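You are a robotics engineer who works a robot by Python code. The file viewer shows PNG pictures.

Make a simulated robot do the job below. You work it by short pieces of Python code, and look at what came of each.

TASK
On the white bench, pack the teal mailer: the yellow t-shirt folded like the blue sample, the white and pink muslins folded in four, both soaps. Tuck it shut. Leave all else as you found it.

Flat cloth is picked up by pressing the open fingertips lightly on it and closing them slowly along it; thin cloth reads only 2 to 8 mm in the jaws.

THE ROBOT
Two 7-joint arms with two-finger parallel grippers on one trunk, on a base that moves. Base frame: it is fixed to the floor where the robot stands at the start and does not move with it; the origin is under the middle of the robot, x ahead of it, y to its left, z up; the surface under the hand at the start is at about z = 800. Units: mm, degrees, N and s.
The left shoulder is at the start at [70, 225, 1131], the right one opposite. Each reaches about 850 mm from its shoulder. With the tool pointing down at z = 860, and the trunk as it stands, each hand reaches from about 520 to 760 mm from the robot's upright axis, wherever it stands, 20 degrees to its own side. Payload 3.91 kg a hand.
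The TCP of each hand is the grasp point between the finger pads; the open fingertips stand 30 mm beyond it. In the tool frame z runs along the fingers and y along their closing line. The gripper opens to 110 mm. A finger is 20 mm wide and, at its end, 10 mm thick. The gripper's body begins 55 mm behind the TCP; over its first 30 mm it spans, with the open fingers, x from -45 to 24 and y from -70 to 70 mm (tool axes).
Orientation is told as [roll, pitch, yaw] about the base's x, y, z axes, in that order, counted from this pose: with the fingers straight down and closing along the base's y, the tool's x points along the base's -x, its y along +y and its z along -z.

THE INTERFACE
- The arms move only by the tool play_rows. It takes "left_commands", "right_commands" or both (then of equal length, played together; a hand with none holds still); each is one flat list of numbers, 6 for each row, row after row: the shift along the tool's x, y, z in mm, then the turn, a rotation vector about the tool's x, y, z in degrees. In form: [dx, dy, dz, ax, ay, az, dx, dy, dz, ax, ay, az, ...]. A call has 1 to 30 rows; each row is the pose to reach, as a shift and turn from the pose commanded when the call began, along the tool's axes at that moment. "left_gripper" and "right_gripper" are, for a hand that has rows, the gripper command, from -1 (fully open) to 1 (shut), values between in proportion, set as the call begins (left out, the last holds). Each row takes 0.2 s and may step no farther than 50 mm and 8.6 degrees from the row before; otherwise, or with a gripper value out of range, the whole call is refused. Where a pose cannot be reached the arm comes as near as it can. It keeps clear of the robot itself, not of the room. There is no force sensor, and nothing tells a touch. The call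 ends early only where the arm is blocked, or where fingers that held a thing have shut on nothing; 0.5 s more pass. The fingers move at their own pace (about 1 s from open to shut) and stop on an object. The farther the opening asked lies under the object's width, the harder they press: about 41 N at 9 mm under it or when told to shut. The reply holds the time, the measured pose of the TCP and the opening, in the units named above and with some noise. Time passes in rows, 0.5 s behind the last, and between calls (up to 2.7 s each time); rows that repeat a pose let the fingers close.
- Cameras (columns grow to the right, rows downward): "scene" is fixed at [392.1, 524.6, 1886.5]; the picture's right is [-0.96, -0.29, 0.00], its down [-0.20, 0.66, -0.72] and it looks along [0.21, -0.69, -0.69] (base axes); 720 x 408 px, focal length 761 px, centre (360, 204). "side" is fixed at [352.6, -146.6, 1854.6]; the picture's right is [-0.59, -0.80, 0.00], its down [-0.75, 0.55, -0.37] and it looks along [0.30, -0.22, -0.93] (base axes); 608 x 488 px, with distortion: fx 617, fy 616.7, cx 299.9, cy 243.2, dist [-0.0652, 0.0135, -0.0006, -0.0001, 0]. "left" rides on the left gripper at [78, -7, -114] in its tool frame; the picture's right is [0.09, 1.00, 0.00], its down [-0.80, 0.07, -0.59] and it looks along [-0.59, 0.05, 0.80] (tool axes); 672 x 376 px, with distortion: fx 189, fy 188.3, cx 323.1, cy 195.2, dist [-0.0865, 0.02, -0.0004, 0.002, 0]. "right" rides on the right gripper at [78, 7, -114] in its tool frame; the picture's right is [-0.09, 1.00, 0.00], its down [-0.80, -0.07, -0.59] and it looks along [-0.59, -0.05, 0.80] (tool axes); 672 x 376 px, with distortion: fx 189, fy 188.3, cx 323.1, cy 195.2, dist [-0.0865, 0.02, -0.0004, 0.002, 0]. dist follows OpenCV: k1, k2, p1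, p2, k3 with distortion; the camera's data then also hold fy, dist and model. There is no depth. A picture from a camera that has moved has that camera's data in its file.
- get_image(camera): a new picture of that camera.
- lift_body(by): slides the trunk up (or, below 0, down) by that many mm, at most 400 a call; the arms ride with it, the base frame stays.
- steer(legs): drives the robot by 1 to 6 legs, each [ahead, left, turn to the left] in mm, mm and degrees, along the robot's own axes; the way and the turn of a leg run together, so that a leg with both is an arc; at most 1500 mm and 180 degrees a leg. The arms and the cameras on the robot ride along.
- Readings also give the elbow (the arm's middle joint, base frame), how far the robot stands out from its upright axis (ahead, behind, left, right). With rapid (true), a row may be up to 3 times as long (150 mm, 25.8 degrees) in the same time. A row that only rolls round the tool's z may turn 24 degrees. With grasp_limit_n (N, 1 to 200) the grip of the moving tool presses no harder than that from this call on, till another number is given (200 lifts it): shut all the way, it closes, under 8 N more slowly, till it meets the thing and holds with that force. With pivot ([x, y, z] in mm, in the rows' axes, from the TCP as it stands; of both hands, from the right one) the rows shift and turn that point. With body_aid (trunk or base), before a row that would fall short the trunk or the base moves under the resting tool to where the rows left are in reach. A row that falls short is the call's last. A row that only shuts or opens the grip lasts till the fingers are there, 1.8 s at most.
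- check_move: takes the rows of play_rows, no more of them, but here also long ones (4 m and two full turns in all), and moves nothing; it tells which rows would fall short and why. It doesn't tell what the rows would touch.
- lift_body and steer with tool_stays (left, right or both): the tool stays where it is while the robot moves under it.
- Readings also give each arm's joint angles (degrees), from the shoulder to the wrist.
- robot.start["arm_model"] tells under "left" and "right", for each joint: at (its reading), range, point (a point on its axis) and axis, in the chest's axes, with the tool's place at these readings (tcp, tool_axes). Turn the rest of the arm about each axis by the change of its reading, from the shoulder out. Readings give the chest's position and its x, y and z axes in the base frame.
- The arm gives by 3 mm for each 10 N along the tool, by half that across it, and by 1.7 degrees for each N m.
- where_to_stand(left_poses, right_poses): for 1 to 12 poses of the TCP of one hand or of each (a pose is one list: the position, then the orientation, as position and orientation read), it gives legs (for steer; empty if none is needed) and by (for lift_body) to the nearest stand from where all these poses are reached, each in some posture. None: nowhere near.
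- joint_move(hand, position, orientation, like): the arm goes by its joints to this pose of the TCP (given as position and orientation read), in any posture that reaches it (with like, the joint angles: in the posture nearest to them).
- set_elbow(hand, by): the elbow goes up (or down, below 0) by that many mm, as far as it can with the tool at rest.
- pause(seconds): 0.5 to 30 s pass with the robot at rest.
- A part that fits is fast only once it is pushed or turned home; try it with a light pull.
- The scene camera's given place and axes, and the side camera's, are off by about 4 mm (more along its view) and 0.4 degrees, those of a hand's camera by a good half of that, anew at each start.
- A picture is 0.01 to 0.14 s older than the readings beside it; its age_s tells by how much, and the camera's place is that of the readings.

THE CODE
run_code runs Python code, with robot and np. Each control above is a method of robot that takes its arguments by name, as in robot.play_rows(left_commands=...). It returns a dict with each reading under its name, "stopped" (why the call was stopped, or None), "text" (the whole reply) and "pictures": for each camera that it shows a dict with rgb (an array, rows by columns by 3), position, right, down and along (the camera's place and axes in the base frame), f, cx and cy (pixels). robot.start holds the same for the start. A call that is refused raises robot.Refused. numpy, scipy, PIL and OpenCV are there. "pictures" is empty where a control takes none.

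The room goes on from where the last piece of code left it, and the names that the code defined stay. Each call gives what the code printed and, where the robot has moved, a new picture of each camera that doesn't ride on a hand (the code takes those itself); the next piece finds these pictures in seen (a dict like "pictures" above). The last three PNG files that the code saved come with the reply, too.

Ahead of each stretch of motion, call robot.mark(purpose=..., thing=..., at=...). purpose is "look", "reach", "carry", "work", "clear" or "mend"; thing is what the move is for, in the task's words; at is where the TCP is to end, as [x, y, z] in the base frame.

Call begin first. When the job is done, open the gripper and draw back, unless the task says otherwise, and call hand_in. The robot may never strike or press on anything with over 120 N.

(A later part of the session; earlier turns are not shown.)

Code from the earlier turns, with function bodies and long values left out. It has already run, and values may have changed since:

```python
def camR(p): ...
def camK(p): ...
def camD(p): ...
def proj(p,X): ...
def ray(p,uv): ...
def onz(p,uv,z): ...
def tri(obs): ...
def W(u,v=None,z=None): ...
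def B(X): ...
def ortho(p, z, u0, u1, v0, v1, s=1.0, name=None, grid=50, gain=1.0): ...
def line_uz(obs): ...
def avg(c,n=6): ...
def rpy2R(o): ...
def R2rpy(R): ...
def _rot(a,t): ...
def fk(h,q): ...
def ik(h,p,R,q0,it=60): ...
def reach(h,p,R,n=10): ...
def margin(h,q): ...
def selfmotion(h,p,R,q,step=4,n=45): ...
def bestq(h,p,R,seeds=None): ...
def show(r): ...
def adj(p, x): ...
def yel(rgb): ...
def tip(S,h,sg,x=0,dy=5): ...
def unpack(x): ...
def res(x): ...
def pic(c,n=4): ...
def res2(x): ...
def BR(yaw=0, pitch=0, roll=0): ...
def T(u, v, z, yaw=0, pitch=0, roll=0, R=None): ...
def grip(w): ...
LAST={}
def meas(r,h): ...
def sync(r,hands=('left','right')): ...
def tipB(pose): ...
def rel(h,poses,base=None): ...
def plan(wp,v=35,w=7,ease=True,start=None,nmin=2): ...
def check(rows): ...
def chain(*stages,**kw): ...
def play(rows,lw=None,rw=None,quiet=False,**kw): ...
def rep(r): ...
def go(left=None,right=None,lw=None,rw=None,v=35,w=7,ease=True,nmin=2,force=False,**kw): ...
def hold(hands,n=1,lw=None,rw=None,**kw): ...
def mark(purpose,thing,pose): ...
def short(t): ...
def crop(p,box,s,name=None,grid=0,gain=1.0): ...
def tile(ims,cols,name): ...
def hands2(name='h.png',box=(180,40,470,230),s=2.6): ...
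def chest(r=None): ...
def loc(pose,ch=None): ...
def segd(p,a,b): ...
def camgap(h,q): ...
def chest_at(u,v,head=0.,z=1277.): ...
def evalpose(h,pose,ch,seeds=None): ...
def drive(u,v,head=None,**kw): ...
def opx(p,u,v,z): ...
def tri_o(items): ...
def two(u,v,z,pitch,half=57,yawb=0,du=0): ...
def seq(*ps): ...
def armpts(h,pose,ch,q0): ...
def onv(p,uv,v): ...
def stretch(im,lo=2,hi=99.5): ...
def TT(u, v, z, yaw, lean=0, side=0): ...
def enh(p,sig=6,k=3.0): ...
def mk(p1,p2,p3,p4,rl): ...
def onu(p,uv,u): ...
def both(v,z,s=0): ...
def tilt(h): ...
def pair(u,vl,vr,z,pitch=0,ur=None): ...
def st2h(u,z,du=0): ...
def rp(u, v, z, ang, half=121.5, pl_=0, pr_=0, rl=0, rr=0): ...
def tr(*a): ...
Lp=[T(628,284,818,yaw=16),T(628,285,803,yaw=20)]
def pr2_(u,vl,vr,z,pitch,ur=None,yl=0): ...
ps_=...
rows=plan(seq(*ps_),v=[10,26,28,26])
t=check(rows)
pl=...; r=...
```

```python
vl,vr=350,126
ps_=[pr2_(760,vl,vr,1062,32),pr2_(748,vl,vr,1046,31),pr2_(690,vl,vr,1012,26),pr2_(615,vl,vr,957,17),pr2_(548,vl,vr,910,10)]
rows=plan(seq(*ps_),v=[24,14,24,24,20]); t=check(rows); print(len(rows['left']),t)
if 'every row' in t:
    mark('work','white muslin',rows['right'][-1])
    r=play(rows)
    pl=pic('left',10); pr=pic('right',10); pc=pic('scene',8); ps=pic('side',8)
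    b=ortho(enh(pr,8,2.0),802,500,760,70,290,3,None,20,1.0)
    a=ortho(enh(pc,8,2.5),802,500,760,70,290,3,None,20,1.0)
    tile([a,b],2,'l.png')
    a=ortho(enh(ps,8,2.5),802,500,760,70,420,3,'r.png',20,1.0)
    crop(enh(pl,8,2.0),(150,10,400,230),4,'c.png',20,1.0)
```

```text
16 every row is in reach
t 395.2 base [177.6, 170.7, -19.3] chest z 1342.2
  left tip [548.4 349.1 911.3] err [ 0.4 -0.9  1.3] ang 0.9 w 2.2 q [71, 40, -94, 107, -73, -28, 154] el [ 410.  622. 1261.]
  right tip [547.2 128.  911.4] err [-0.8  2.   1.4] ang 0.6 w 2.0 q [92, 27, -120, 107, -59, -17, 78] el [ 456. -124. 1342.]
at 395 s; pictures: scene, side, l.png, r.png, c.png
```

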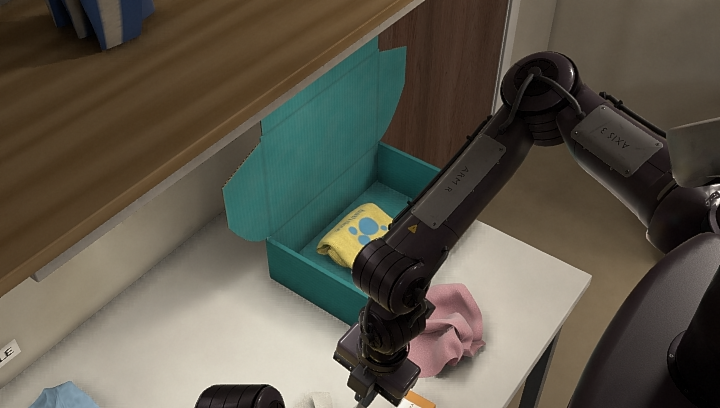

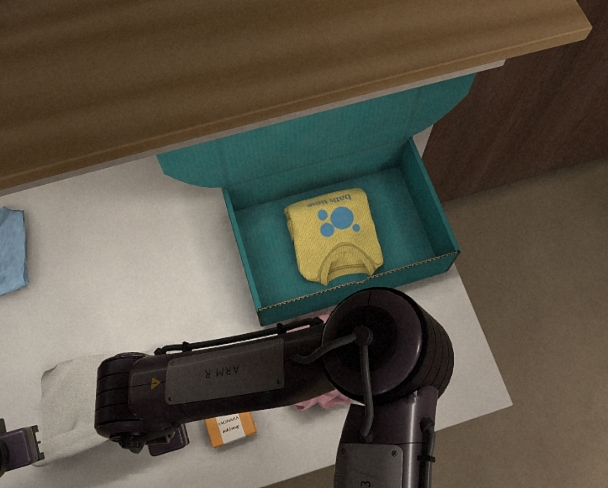

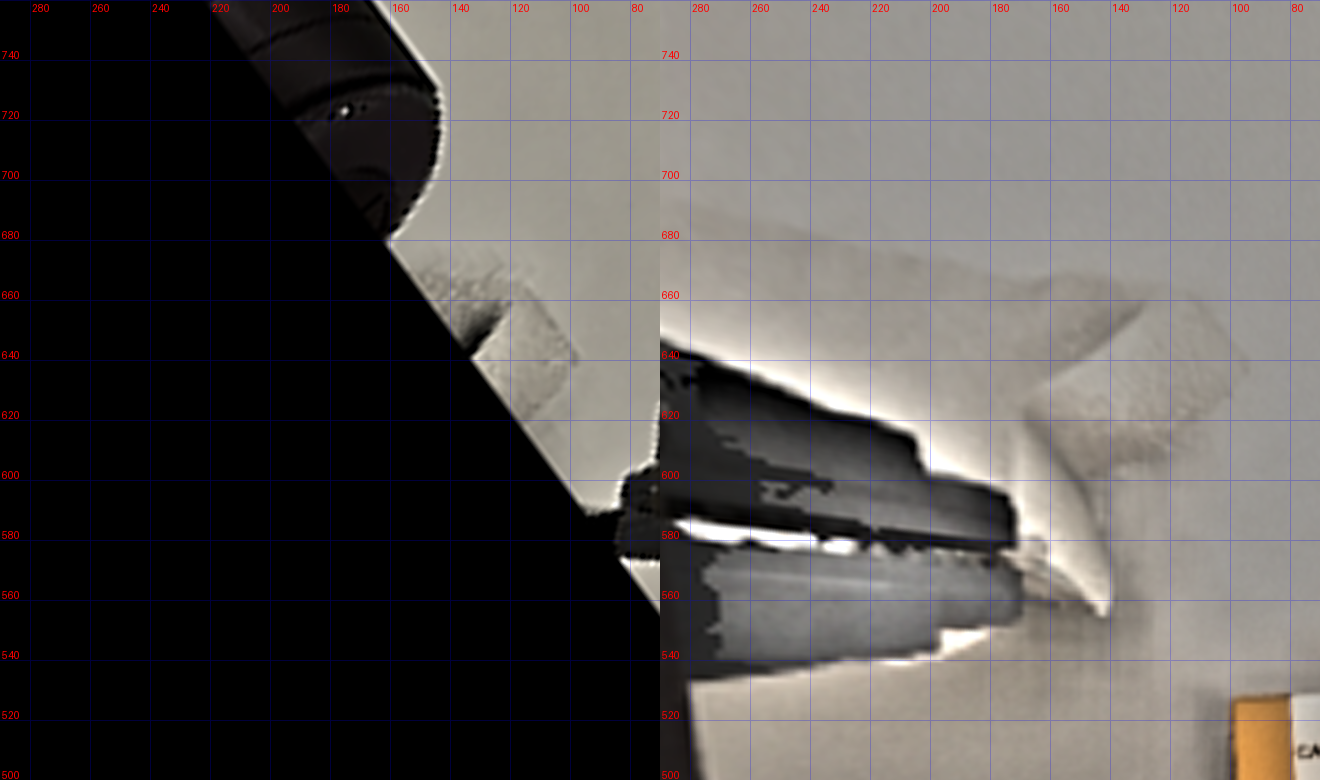

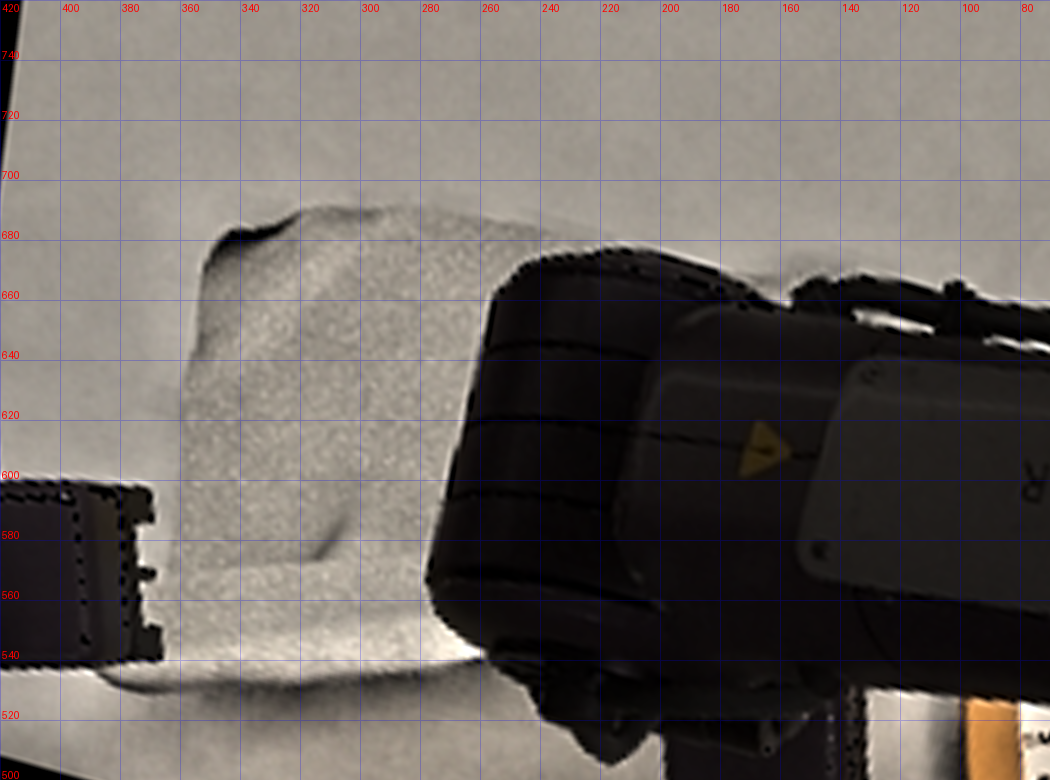

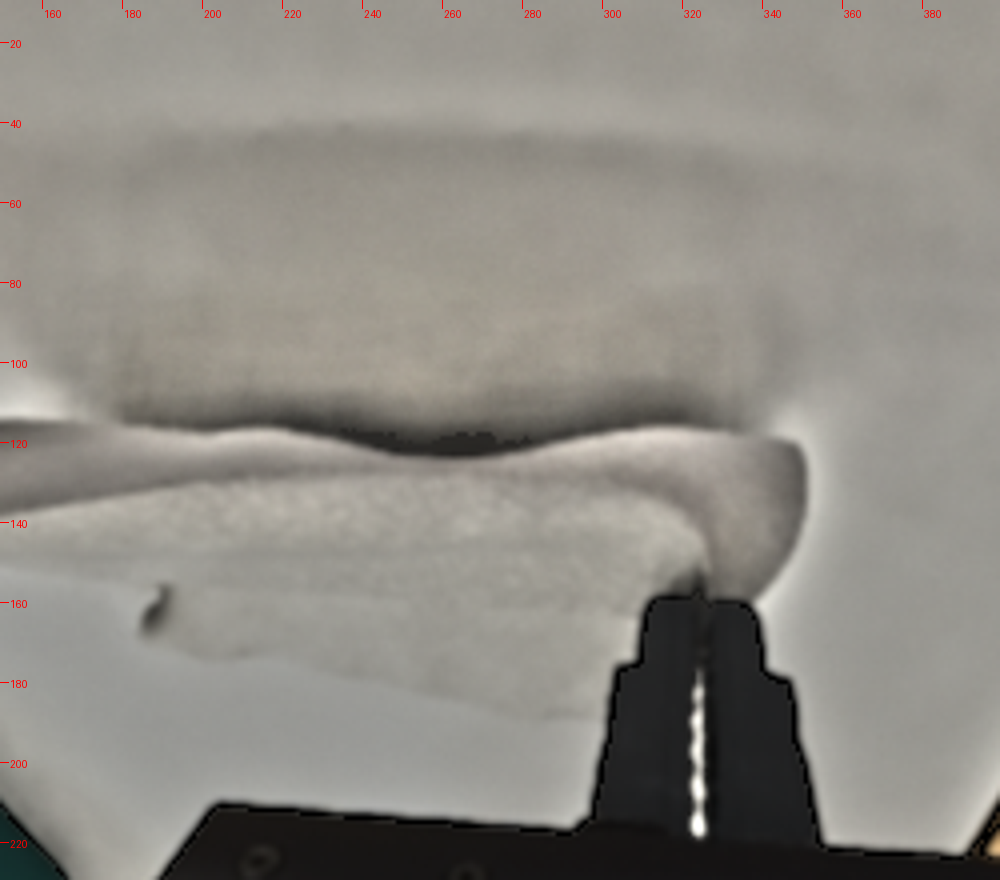

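```python
import inspect
ps=pic('scene');pd=pic('side');pl=pic('left');pr=pic('right')
a=crop(ps,(0,0,720,408),1.6);b=crop(pd,(0,0,608,488),1.4)
tile([a,b],2,'a.png')
tile([crop(pl,(0,0,672,376),1.6),crop(pr,(0,0,672,376),1.6)],1,'b.png')
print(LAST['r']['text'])
import subprocess;print(subprocess.run('date -u; ls; cat lib4.py lib5.py | head -150',shell=True,capture_output=True,text=True).stdout[-6000:])
```

```text
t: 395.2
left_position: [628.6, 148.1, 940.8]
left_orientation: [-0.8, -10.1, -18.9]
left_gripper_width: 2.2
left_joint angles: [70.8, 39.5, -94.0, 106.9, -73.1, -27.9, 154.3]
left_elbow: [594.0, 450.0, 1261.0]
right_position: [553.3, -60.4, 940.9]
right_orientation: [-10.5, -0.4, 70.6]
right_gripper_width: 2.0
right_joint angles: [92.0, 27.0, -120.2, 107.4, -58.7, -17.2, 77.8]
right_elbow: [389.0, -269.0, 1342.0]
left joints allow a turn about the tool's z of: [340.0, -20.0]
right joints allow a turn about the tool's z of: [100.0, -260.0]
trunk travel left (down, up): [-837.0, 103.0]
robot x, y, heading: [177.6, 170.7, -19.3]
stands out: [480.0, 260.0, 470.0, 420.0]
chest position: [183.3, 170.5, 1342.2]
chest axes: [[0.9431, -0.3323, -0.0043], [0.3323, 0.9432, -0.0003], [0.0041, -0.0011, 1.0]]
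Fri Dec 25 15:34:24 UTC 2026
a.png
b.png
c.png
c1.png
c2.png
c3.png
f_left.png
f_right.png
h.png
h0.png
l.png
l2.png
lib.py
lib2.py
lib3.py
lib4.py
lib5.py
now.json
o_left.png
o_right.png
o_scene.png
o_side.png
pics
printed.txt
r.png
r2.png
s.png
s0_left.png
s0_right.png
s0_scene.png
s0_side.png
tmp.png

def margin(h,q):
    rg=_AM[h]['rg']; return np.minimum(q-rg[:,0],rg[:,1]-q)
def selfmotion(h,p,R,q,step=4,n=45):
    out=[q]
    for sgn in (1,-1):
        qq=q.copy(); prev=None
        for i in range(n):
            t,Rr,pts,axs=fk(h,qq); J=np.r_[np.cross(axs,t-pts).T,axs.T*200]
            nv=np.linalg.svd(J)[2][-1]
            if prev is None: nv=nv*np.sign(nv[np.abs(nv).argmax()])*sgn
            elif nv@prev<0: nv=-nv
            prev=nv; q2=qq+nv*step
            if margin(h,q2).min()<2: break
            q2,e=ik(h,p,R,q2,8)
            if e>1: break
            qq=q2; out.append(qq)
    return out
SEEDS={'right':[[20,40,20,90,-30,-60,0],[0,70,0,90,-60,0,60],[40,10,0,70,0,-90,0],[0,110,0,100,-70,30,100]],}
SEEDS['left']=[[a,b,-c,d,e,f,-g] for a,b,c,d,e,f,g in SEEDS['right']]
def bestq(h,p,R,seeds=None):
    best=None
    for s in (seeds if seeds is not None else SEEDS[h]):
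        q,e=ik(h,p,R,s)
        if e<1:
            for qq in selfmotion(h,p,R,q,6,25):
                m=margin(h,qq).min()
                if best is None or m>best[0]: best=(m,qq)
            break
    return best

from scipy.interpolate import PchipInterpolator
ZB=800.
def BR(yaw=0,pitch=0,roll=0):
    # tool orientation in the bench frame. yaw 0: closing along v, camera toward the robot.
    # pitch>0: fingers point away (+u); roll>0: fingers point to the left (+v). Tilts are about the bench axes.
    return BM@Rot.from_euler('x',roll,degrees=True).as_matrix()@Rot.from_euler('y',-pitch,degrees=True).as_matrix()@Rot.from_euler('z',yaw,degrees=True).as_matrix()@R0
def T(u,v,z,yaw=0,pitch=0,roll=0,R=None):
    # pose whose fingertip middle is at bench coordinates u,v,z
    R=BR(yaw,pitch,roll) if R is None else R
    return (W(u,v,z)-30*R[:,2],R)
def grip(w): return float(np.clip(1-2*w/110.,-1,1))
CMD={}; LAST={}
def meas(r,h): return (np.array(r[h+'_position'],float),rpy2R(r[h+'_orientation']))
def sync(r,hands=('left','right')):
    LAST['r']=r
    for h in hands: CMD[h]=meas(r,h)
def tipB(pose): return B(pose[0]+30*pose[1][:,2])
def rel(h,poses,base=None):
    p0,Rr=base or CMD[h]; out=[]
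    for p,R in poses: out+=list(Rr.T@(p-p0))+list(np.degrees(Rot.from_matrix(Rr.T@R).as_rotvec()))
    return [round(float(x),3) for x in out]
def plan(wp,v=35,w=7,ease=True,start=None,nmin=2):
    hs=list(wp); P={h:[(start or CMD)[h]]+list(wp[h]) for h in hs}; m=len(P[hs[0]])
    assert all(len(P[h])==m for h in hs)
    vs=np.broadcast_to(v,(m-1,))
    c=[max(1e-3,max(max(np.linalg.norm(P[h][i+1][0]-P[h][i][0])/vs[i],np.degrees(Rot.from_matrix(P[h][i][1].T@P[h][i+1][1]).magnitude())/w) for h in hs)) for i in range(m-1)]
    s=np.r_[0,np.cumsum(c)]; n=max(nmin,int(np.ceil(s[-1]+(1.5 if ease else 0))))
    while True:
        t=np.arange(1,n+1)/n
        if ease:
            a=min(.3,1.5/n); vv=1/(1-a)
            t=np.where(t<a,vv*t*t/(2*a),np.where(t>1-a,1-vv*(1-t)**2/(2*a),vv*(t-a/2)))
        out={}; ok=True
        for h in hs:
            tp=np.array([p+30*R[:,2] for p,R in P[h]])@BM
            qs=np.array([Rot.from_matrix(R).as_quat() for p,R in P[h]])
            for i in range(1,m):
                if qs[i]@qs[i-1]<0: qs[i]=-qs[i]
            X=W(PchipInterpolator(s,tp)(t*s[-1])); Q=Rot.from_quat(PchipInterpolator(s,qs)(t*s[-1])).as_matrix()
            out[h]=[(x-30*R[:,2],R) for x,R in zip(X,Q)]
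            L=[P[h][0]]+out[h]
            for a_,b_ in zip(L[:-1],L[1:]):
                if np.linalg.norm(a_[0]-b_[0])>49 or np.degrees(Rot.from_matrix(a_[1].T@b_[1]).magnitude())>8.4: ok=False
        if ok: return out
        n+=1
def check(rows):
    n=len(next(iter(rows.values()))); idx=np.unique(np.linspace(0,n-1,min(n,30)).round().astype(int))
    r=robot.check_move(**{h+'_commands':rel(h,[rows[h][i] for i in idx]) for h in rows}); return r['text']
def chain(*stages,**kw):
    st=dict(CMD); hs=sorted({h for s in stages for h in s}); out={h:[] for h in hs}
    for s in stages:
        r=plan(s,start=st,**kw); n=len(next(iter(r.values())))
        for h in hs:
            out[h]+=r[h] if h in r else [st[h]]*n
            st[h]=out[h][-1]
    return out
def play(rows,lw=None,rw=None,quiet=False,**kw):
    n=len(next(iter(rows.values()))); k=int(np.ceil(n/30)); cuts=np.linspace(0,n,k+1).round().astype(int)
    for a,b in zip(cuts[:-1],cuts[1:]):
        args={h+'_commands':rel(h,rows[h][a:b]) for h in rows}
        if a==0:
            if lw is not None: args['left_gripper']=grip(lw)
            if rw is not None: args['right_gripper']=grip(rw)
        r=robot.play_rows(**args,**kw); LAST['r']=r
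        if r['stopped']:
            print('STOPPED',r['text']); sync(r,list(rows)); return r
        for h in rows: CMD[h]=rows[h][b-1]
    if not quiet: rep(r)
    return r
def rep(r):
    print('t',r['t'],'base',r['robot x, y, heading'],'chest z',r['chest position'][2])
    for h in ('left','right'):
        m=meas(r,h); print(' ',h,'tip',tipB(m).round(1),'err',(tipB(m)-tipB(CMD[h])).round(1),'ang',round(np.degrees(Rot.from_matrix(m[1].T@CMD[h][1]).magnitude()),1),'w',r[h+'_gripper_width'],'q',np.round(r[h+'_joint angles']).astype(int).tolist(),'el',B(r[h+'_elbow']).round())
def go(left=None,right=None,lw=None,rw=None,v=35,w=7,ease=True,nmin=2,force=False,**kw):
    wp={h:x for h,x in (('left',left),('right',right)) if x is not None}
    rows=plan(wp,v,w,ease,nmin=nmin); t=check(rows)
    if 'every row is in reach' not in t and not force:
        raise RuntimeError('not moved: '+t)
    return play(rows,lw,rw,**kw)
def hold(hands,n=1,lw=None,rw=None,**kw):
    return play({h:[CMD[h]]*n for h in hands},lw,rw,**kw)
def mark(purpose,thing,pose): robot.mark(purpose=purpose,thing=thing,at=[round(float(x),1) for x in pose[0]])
at 395 s; pictures: b.png
```

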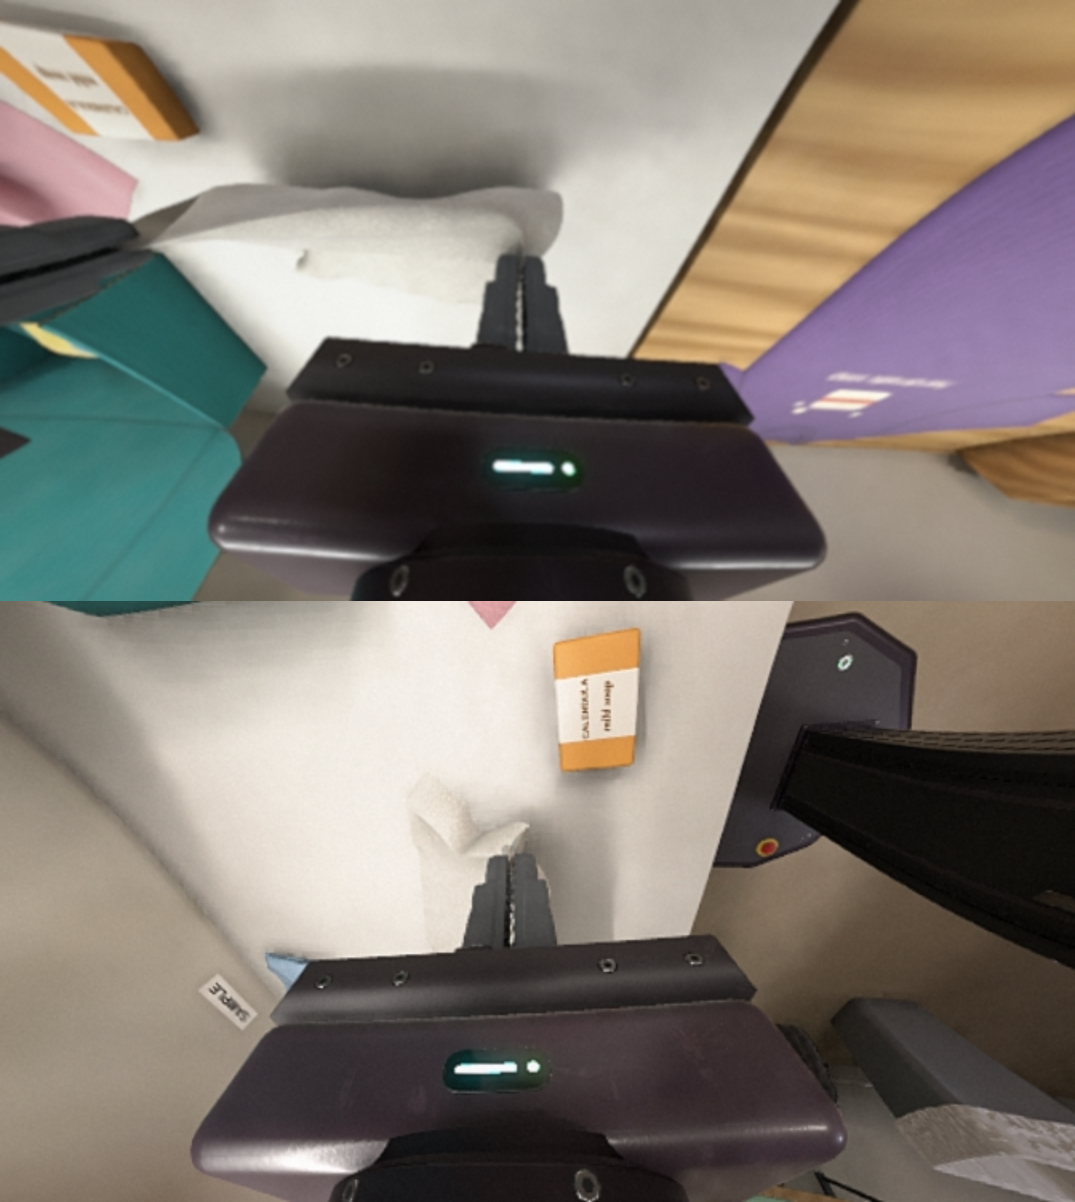

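```python
crop(ps,(0,0,720,408),1.6,'a.png');crop(pd,(0,0,608,488),1.7,'b.png')
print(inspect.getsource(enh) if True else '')
print(proj(ps,W(600,240,800)),proj(pd,W(600,240,800)))
```

```text
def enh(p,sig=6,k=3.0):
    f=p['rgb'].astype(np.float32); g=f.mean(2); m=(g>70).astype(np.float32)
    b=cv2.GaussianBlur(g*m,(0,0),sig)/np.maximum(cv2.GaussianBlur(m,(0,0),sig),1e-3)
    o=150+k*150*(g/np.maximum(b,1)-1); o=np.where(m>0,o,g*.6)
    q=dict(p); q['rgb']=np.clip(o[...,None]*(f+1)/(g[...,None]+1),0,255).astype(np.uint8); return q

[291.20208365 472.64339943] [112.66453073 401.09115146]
at 395 s; pictures: a.png, b.png
```

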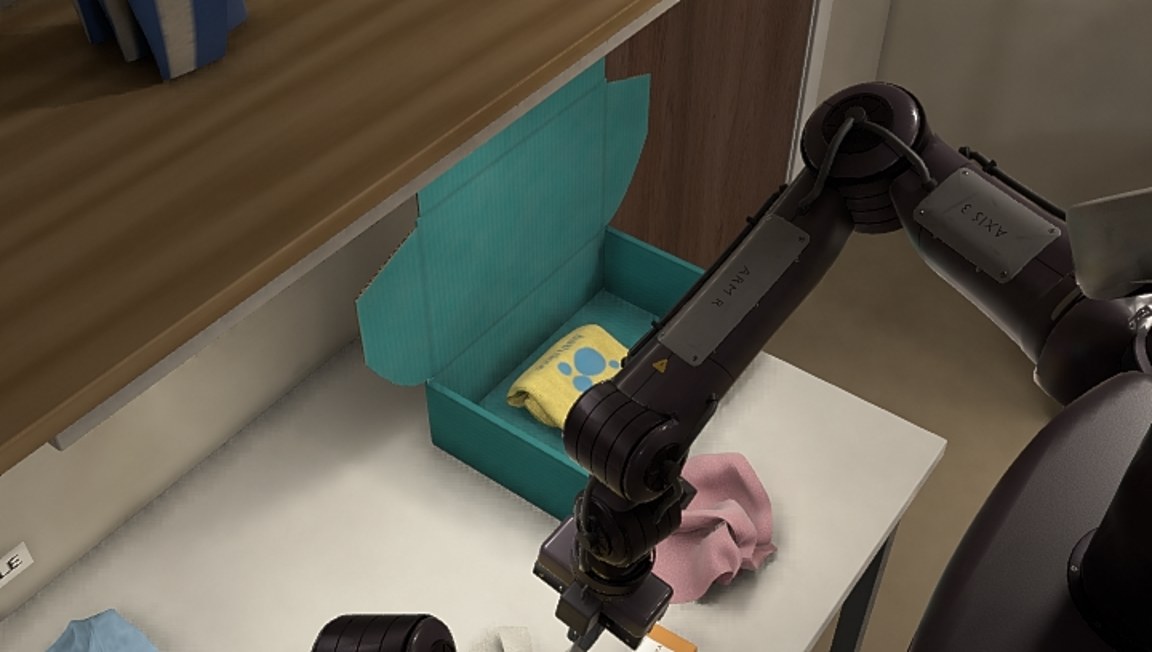

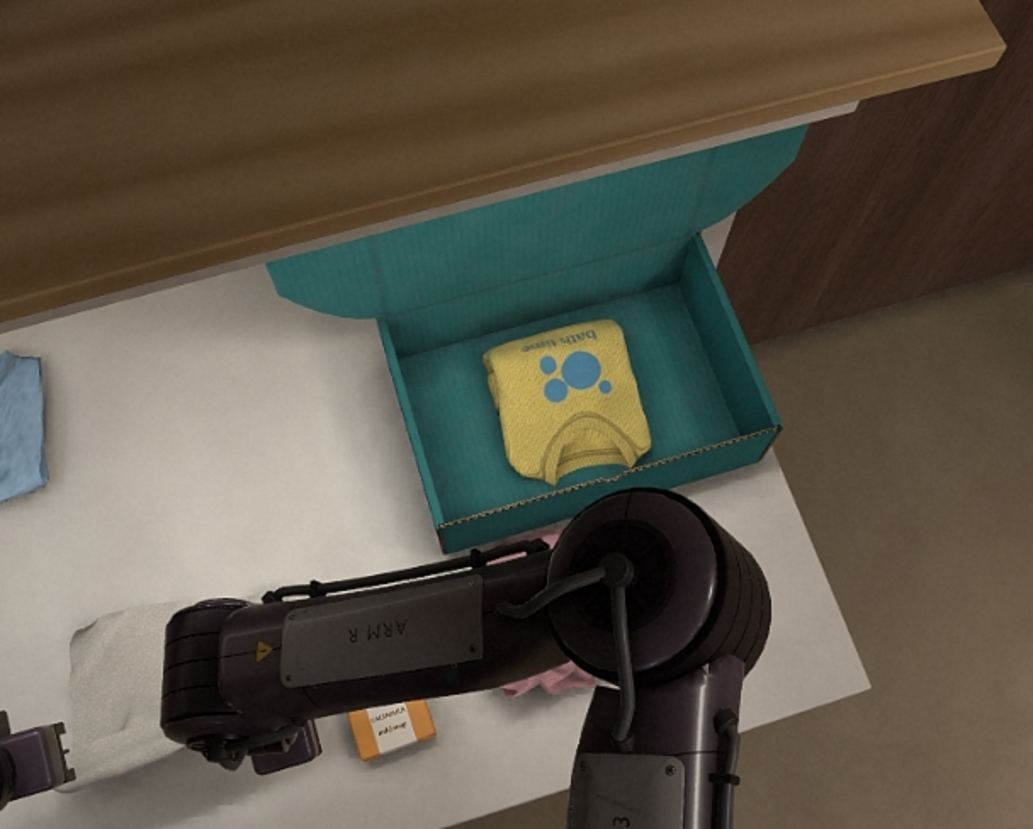

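```python
pl=pic('left',8);pr=pic('right',8);pd=pic('side',8);ps=pic('scene',8)
tile([crop(enh(pl,8,2.0),(60,90,380,220),3.4,grid=20),crop(enh(pr,8,2.0),(220,80,380,230),4,grid=20)],1,'a.png')
tile([crop(enh(pd,8,2.0),(20,320,220,488),4,grid=20)],1,'b.png')
```

```text
at 395 s; pictures: a.png, b.png
```

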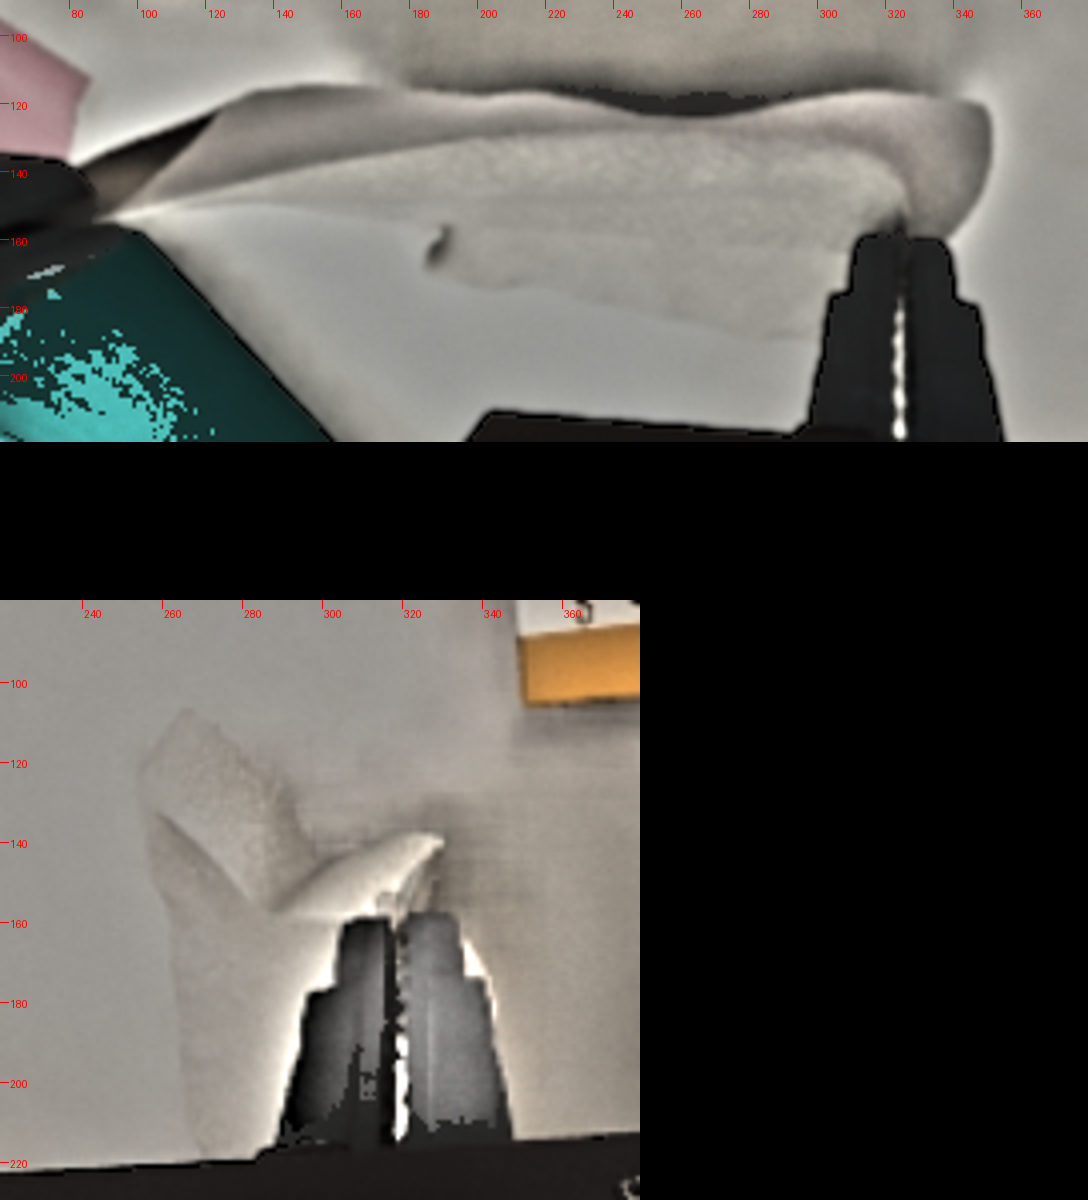

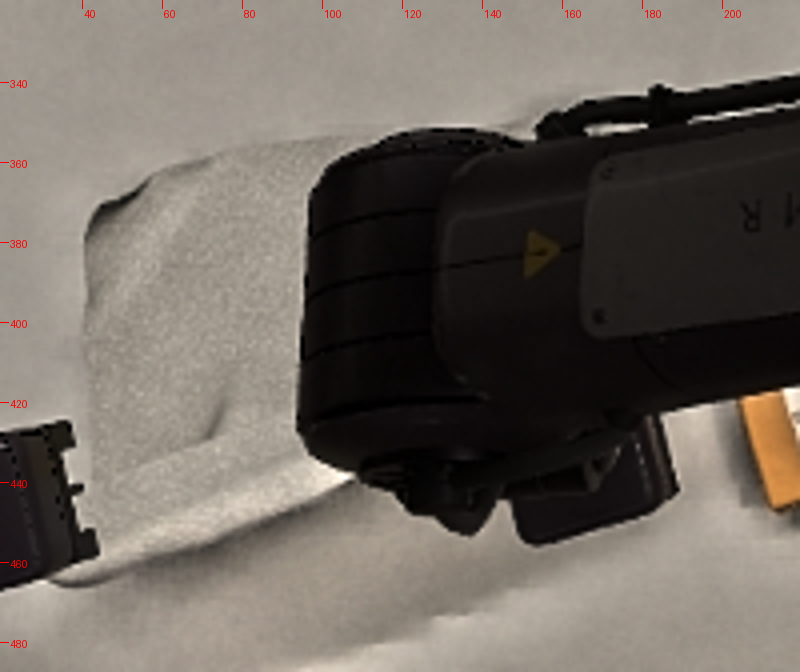

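```python
tr((pr,(329.5,139)),(pl,(123,123)))
tr((pr,(329.5,139)),(pl,(140,115)))
tr((pr,(258,133)),(pl,(190,160)))
tr((pr,(266,107)),(pl,(176,152)))
for q in [(266,107),(255,125),(258,133),(288,157),(298,148),(262,160),(268,215)]: print(q,onz(pr,q,802) )
print(ortho(enh(pr,8,2.0),803,480,760,40,300,3,'a.png',20))
crop(enh(ps,8,2.0),(250,360,380,408),8,'b.png',grid=20)
```

```text
[549. 122. 855.] [2.3, 2.3] from hand 55
[550. 128. 836.] [0.0, 0.0] from hand 74
[655. 128. 796.] [7.9, 7.9] from hand 156
[646.  97. 780.] [2.9, 2.9] from hand 165
(266, 107) [ 632.83512834 -124.58638907  802.        ]
(255, 125) [ 662.74013564 -110.89894794  802.        ]
(258, 133) [665.56421417 -99.35562126 802.        ]
(288, 157) [642.0384107 -49.4223618 802.       ]
(298, 148) [619.83148066 -56.70749753 802.        ]
(262, 160) [686.34086945 -60.18226307 802.        ]
(268, 215) [749.92508826  46.53946633 802.        ]
<PIL.Image.Image image mode=RGB size=780x840 at 0x7FC1FA980190>
at 395 s; pictures: a.png, b.png
```

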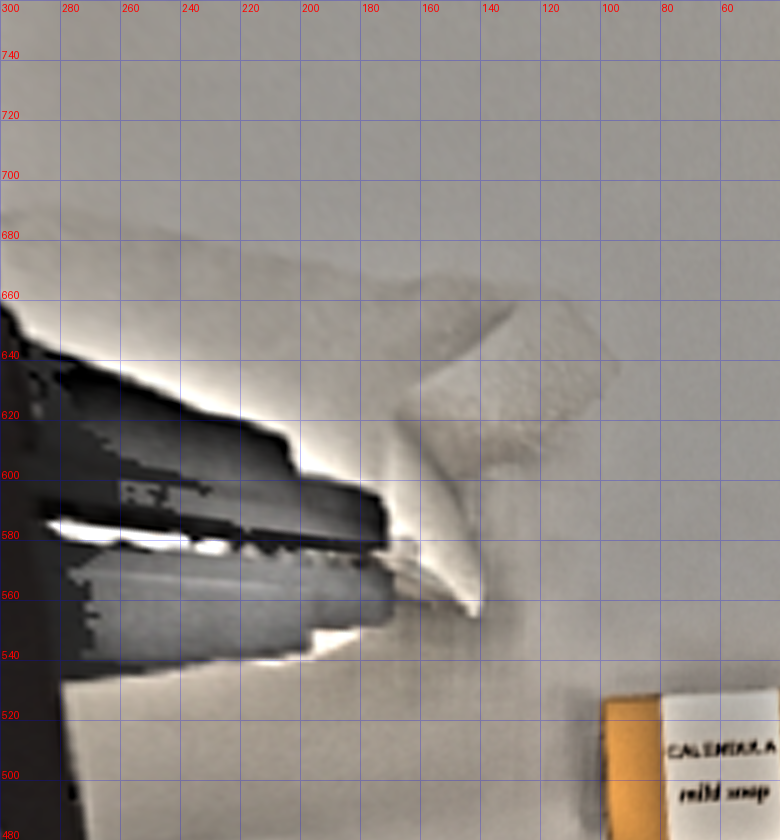

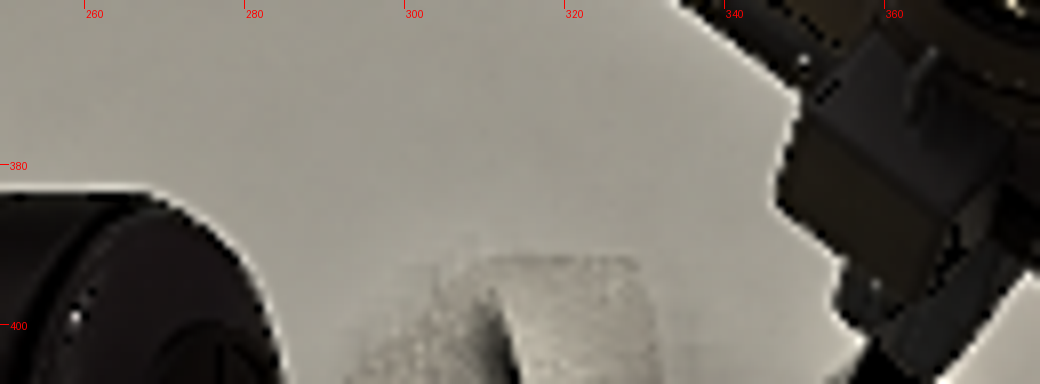

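```python
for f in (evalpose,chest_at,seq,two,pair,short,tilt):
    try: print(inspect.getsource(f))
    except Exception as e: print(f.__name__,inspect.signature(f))
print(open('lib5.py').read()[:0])
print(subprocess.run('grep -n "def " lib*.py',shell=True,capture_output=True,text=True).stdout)
```

```text
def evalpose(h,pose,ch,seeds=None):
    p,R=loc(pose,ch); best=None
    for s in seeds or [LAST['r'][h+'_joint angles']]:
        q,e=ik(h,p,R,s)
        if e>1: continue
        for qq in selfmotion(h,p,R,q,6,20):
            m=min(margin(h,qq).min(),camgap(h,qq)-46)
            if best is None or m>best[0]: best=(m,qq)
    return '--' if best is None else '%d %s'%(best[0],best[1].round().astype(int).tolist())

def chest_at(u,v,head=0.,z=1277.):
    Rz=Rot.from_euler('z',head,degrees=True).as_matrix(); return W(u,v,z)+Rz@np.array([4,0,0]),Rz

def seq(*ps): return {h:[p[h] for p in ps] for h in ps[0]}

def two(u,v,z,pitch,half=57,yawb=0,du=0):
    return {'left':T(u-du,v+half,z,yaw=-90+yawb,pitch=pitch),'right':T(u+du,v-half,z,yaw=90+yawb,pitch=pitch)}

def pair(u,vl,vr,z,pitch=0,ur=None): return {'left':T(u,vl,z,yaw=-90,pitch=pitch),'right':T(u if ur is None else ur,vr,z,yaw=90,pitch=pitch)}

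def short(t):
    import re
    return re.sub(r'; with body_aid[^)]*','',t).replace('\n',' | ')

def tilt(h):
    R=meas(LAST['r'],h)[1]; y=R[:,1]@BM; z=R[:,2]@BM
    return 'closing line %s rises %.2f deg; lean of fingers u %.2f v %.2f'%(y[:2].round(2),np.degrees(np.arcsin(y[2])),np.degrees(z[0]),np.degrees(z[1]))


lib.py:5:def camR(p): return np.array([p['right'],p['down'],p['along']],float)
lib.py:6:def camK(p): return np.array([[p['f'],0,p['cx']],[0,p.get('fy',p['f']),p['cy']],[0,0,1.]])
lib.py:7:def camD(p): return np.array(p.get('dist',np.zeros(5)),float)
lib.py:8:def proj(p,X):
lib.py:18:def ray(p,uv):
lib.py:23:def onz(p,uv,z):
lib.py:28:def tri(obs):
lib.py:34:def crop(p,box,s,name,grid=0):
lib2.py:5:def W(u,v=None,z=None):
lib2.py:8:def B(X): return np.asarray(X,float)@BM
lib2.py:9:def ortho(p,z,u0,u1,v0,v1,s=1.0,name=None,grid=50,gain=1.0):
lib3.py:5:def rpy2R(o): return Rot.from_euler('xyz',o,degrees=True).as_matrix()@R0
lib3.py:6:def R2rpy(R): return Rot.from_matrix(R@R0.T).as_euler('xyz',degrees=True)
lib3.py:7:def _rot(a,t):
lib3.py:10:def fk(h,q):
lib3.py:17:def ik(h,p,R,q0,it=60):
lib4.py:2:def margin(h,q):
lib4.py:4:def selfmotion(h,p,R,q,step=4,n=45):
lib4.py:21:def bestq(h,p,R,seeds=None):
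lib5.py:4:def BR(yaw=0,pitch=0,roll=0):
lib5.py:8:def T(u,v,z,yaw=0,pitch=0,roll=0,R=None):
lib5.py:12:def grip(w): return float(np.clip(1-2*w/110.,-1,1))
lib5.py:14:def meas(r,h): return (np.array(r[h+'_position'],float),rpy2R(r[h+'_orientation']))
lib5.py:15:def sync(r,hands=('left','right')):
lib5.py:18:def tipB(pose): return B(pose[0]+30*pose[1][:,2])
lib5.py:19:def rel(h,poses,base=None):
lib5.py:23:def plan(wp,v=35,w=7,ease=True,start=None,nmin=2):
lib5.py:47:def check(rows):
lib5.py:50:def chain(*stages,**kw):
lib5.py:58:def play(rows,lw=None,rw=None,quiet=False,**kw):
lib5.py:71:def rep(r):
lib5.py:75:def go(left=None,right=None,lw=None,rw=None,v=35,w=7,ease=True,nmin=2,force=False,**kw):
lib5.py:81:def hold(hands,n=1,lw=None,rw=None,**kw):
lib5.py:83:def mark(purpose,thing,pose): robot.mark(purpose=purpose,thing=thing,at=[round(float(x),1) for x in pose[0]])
at 395 s; pictures: none, as the robot has not moved
```

```python
def lf(u,dv,z,pl_,rl,pr_,rr,du=0): return {'left':T(u,350+dv,z,yaw=0,pitch=pl_,roll=rl),'right':T(u+du,127+dv,z,yaw=90,pitch=pr_,roll=rr)}
wp=seq(lf(505,8,885,3,3,0,-2),lf(468,18,852,-5,10,-12,-6),lf(450,24,825,-8,16,-20,-8),lf(447,25,814,-8,18,-22,-8))
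rows=plan(wp,v=18,w=5); print(len(rows['left']),short(check(rows)))
ch=chest_at(110,220,-19.3,1342)
for h in wp:
    for p in wp[h]: print(h,evalpose(h,p,ch))
for ub in (110,90):
  for zc in (1342,1300):
    ch=chest_at(ub,240,-19.5,zc)
    for z in (800,975):
        print(ub,zc,z,'L near',evalpose('left',T(432,260,z,yaw=0),ch),'R far',evalpose('right',T(665,245,z,yaw=180),ch),'R far0',evalpose('right',T(665,245,z,yaw=0),ch,[[92,27,-120,107,-58,-17,160]]))
```

```text
10 every row is in reach
left 12 [78, 35, -108, 106, -70, -20, 160]
left 7 [76, 27, -113, 99, -75, -15, 164]
left 5 [73, 21, -116, 93, -77, -14, 167]
left 4 [70, 19, -114, 90, -79, -17, 167]
right 23 [90, 21, -123, 102, -59, -7, 80]
right 20 [85, 13, -124, 92, -63, 5, 79]
right 19 [80, 7, -125, 81, -65, 13, 76]
right 19 [78, 6, -126, 77, -65, 15, 75]
110 1342 800 L near 11 [54, 18, -98, 92, -71, -34, 161] R far 7 [73, -16, -139, 30, -50, 26, -27] R far0 7 [72, -16, -138, 29, -51, 25, 151]
110 1342 975 L near -- R far 19 [99, -3, -125, 63, -61, 24, -21] R far0 16 [97, -2, -121, 61, -65, 21, 156]
110 1300 800 L near 4 [58, 19, -96, 98, -78, -32, 168] R far 14 [70, -8, -100, 31, -69, -4, -50] R far0 14 [53, -7, -45, 31, -69, -56, 100]
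110 1300 975 L near -- R far 20 [105, -2, -126, 66, -62, 28, -19] R far0 15 [102, -1, -119, 64, -68, 23, 156]
90 1342 800 L near 13 [55, 17, -97, 89, -71, -32, 158] R far -- R far0 --
90 1342 975 L near -- R far 17 [97, -6, -125, 54, -64, 26, -26] R far0 17 [96, -5, -123, 53, -65, 24, 152]
90 1300 800 L near 6 [59, 18, -95, 95, -77, -31, 165] R far 7 [79, -15, -139, 33, -51, 30, -26] R far0 7 [77, -15, -137, 31, -54, 28, 150]
90 1300 975 L near -- R far 18 [103, -5, -125, 58, -65, 30, -24] R far0 17 [102, -5, -124, 57, -66, 29, 155]
at 395 s; pictures: scene, side
```

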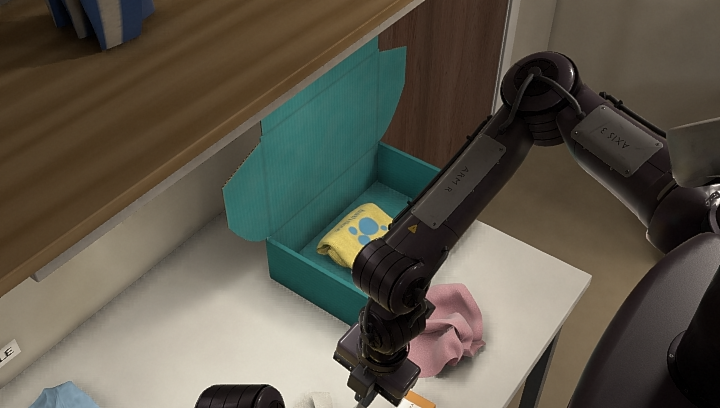

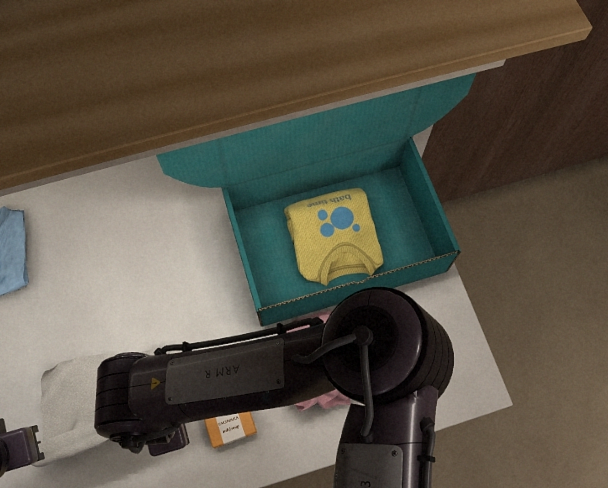

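```python
wp=seq(lf(505,10,885,3,3,0,-1),lf(462,24,850,-5,9,-16,-3))
mark('work','white muslin',wp['right'][-1])
go(**wp,v=18,w=5)
pl=pic('left',8);pr=pic('right',8);pd=pic('side',8);ps=pic('scene',8)
tile([crop(enh(pl,8,2.0),(40,60,400,240),3,grid=20),crop(enh(pr,8,2.0),(140,60,420,240),3.6,grid=20)],1,'a.png')
tile([crop(enh(pd,8,2.0),(0,320,260,488),4,grid=20),crop(enh(ps,8,2.0),(200,340,460,408),4,grid=20)],1,'b.png')
```

```text
t 397.3 base [177.6, 170.7, -19.3] chest z 1340.8
  left tip [462.5 372.8 851. ] err [ 0.5 -1.2  1. ] ang 0.7 w 2.2 q [74, 31, -111, 103, -74, -18, 164] el [ 434.  586. 1262.]
  right tip [461.9 152.7 851.2] err [-0.1  1.7  1.2] ang 0.7 w 2.0 q [81, 16, -119, 91, -65, 5, 76] el [ 469.  -68. 1288.]
at 397 s; pictures: scene, side, a.png, b.png
```

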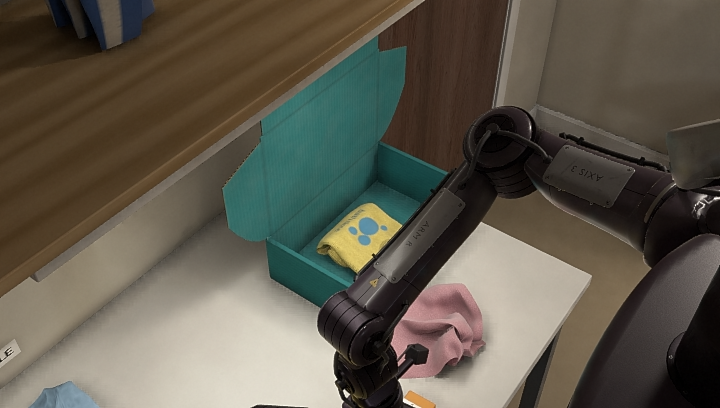

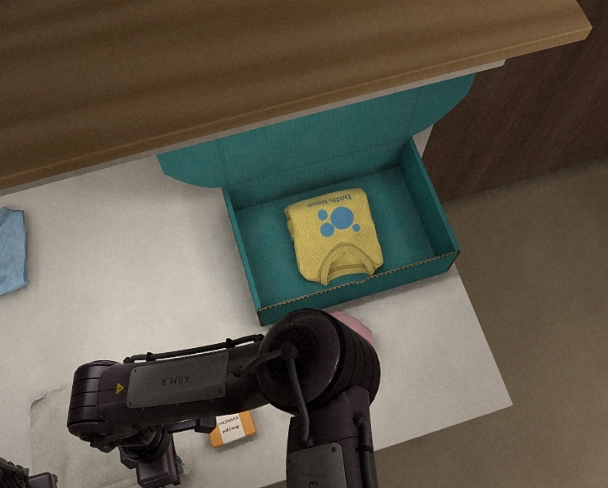

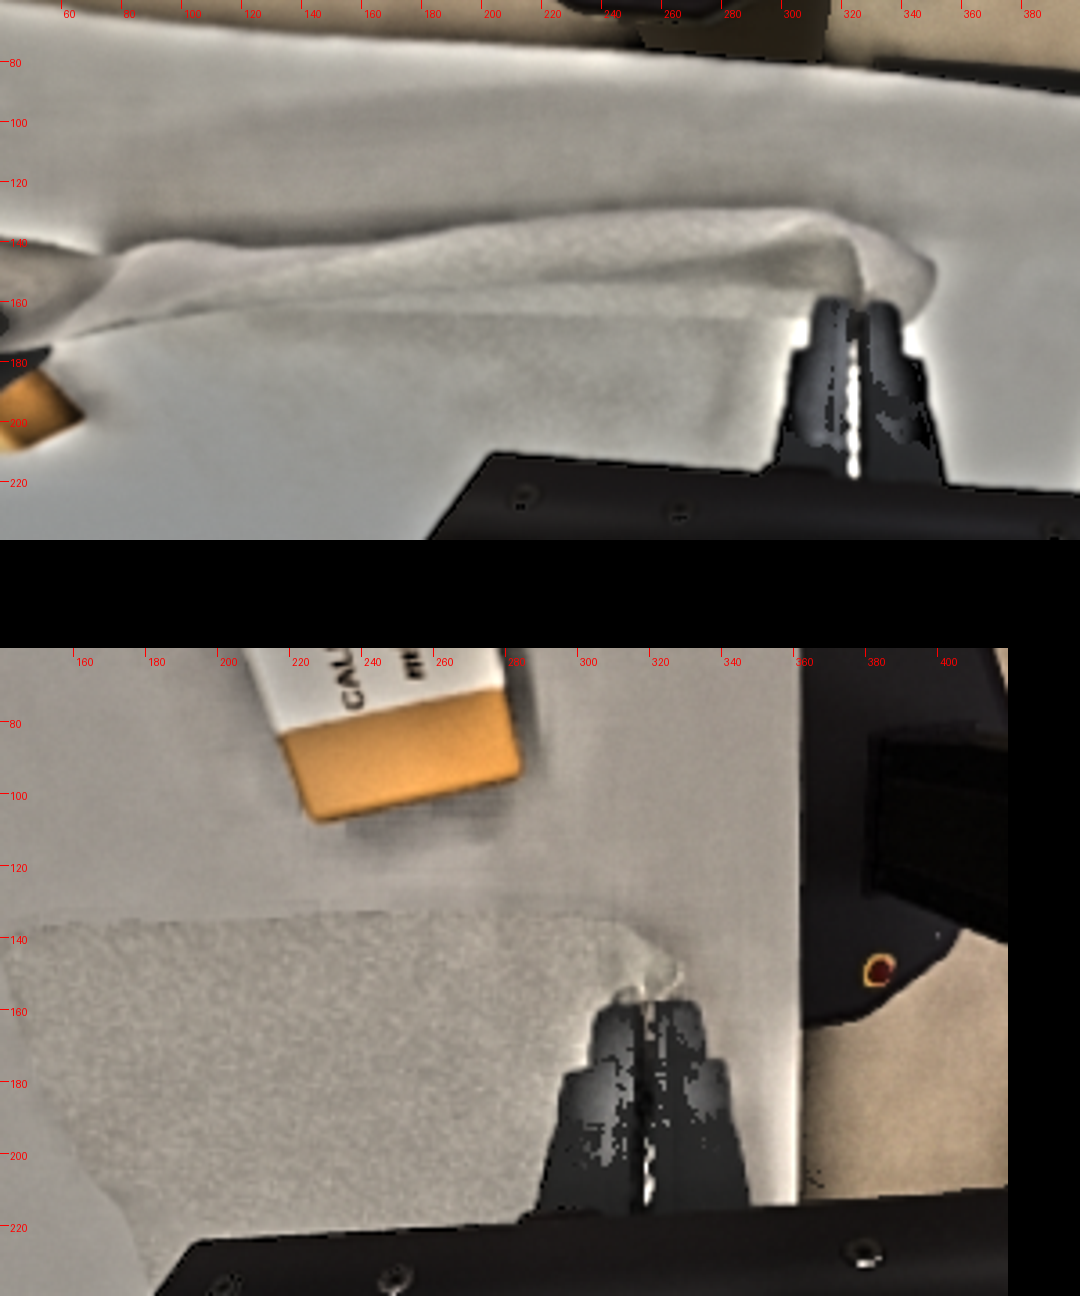

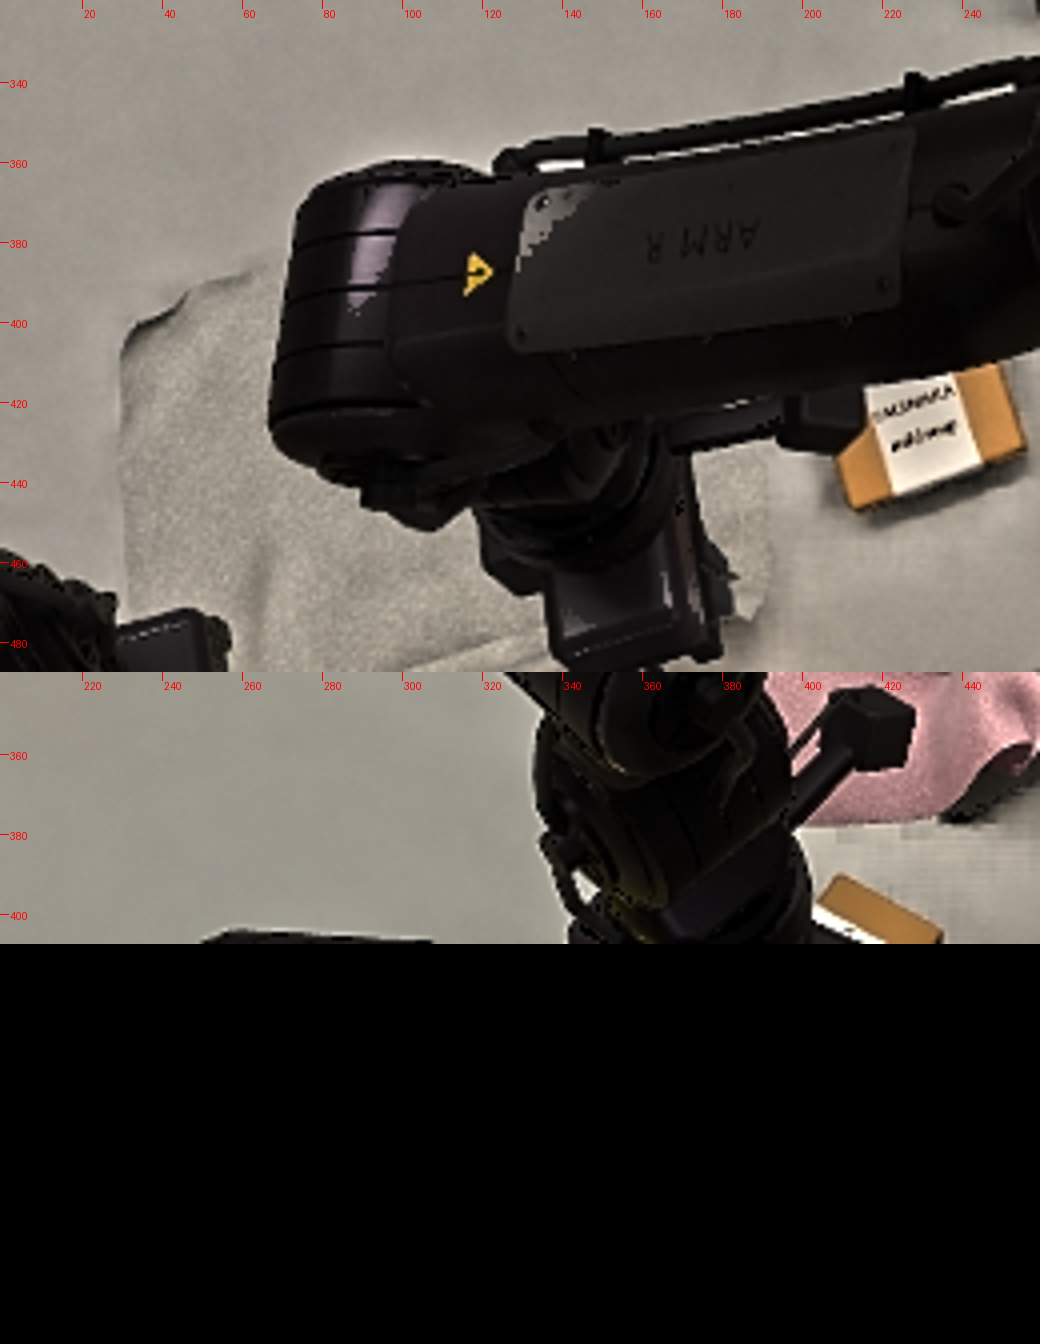

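```python
a=ortho(enh(pr,8,2.0),803,400,720,80,440,2,None,20);b=ortho(enh(pd,8,2.0),803,400,720,80,440,2,None,20)
tile([a,b],1,'a.png')
tile([crop(pl,(0,60,400,240),2.8,grid=20,gain=1.0),crop(pr,(100,60,420,260),3.4,grid=20)],1,'b.png')
```

```text
at 397 s; pictures: a.png, b.png
```

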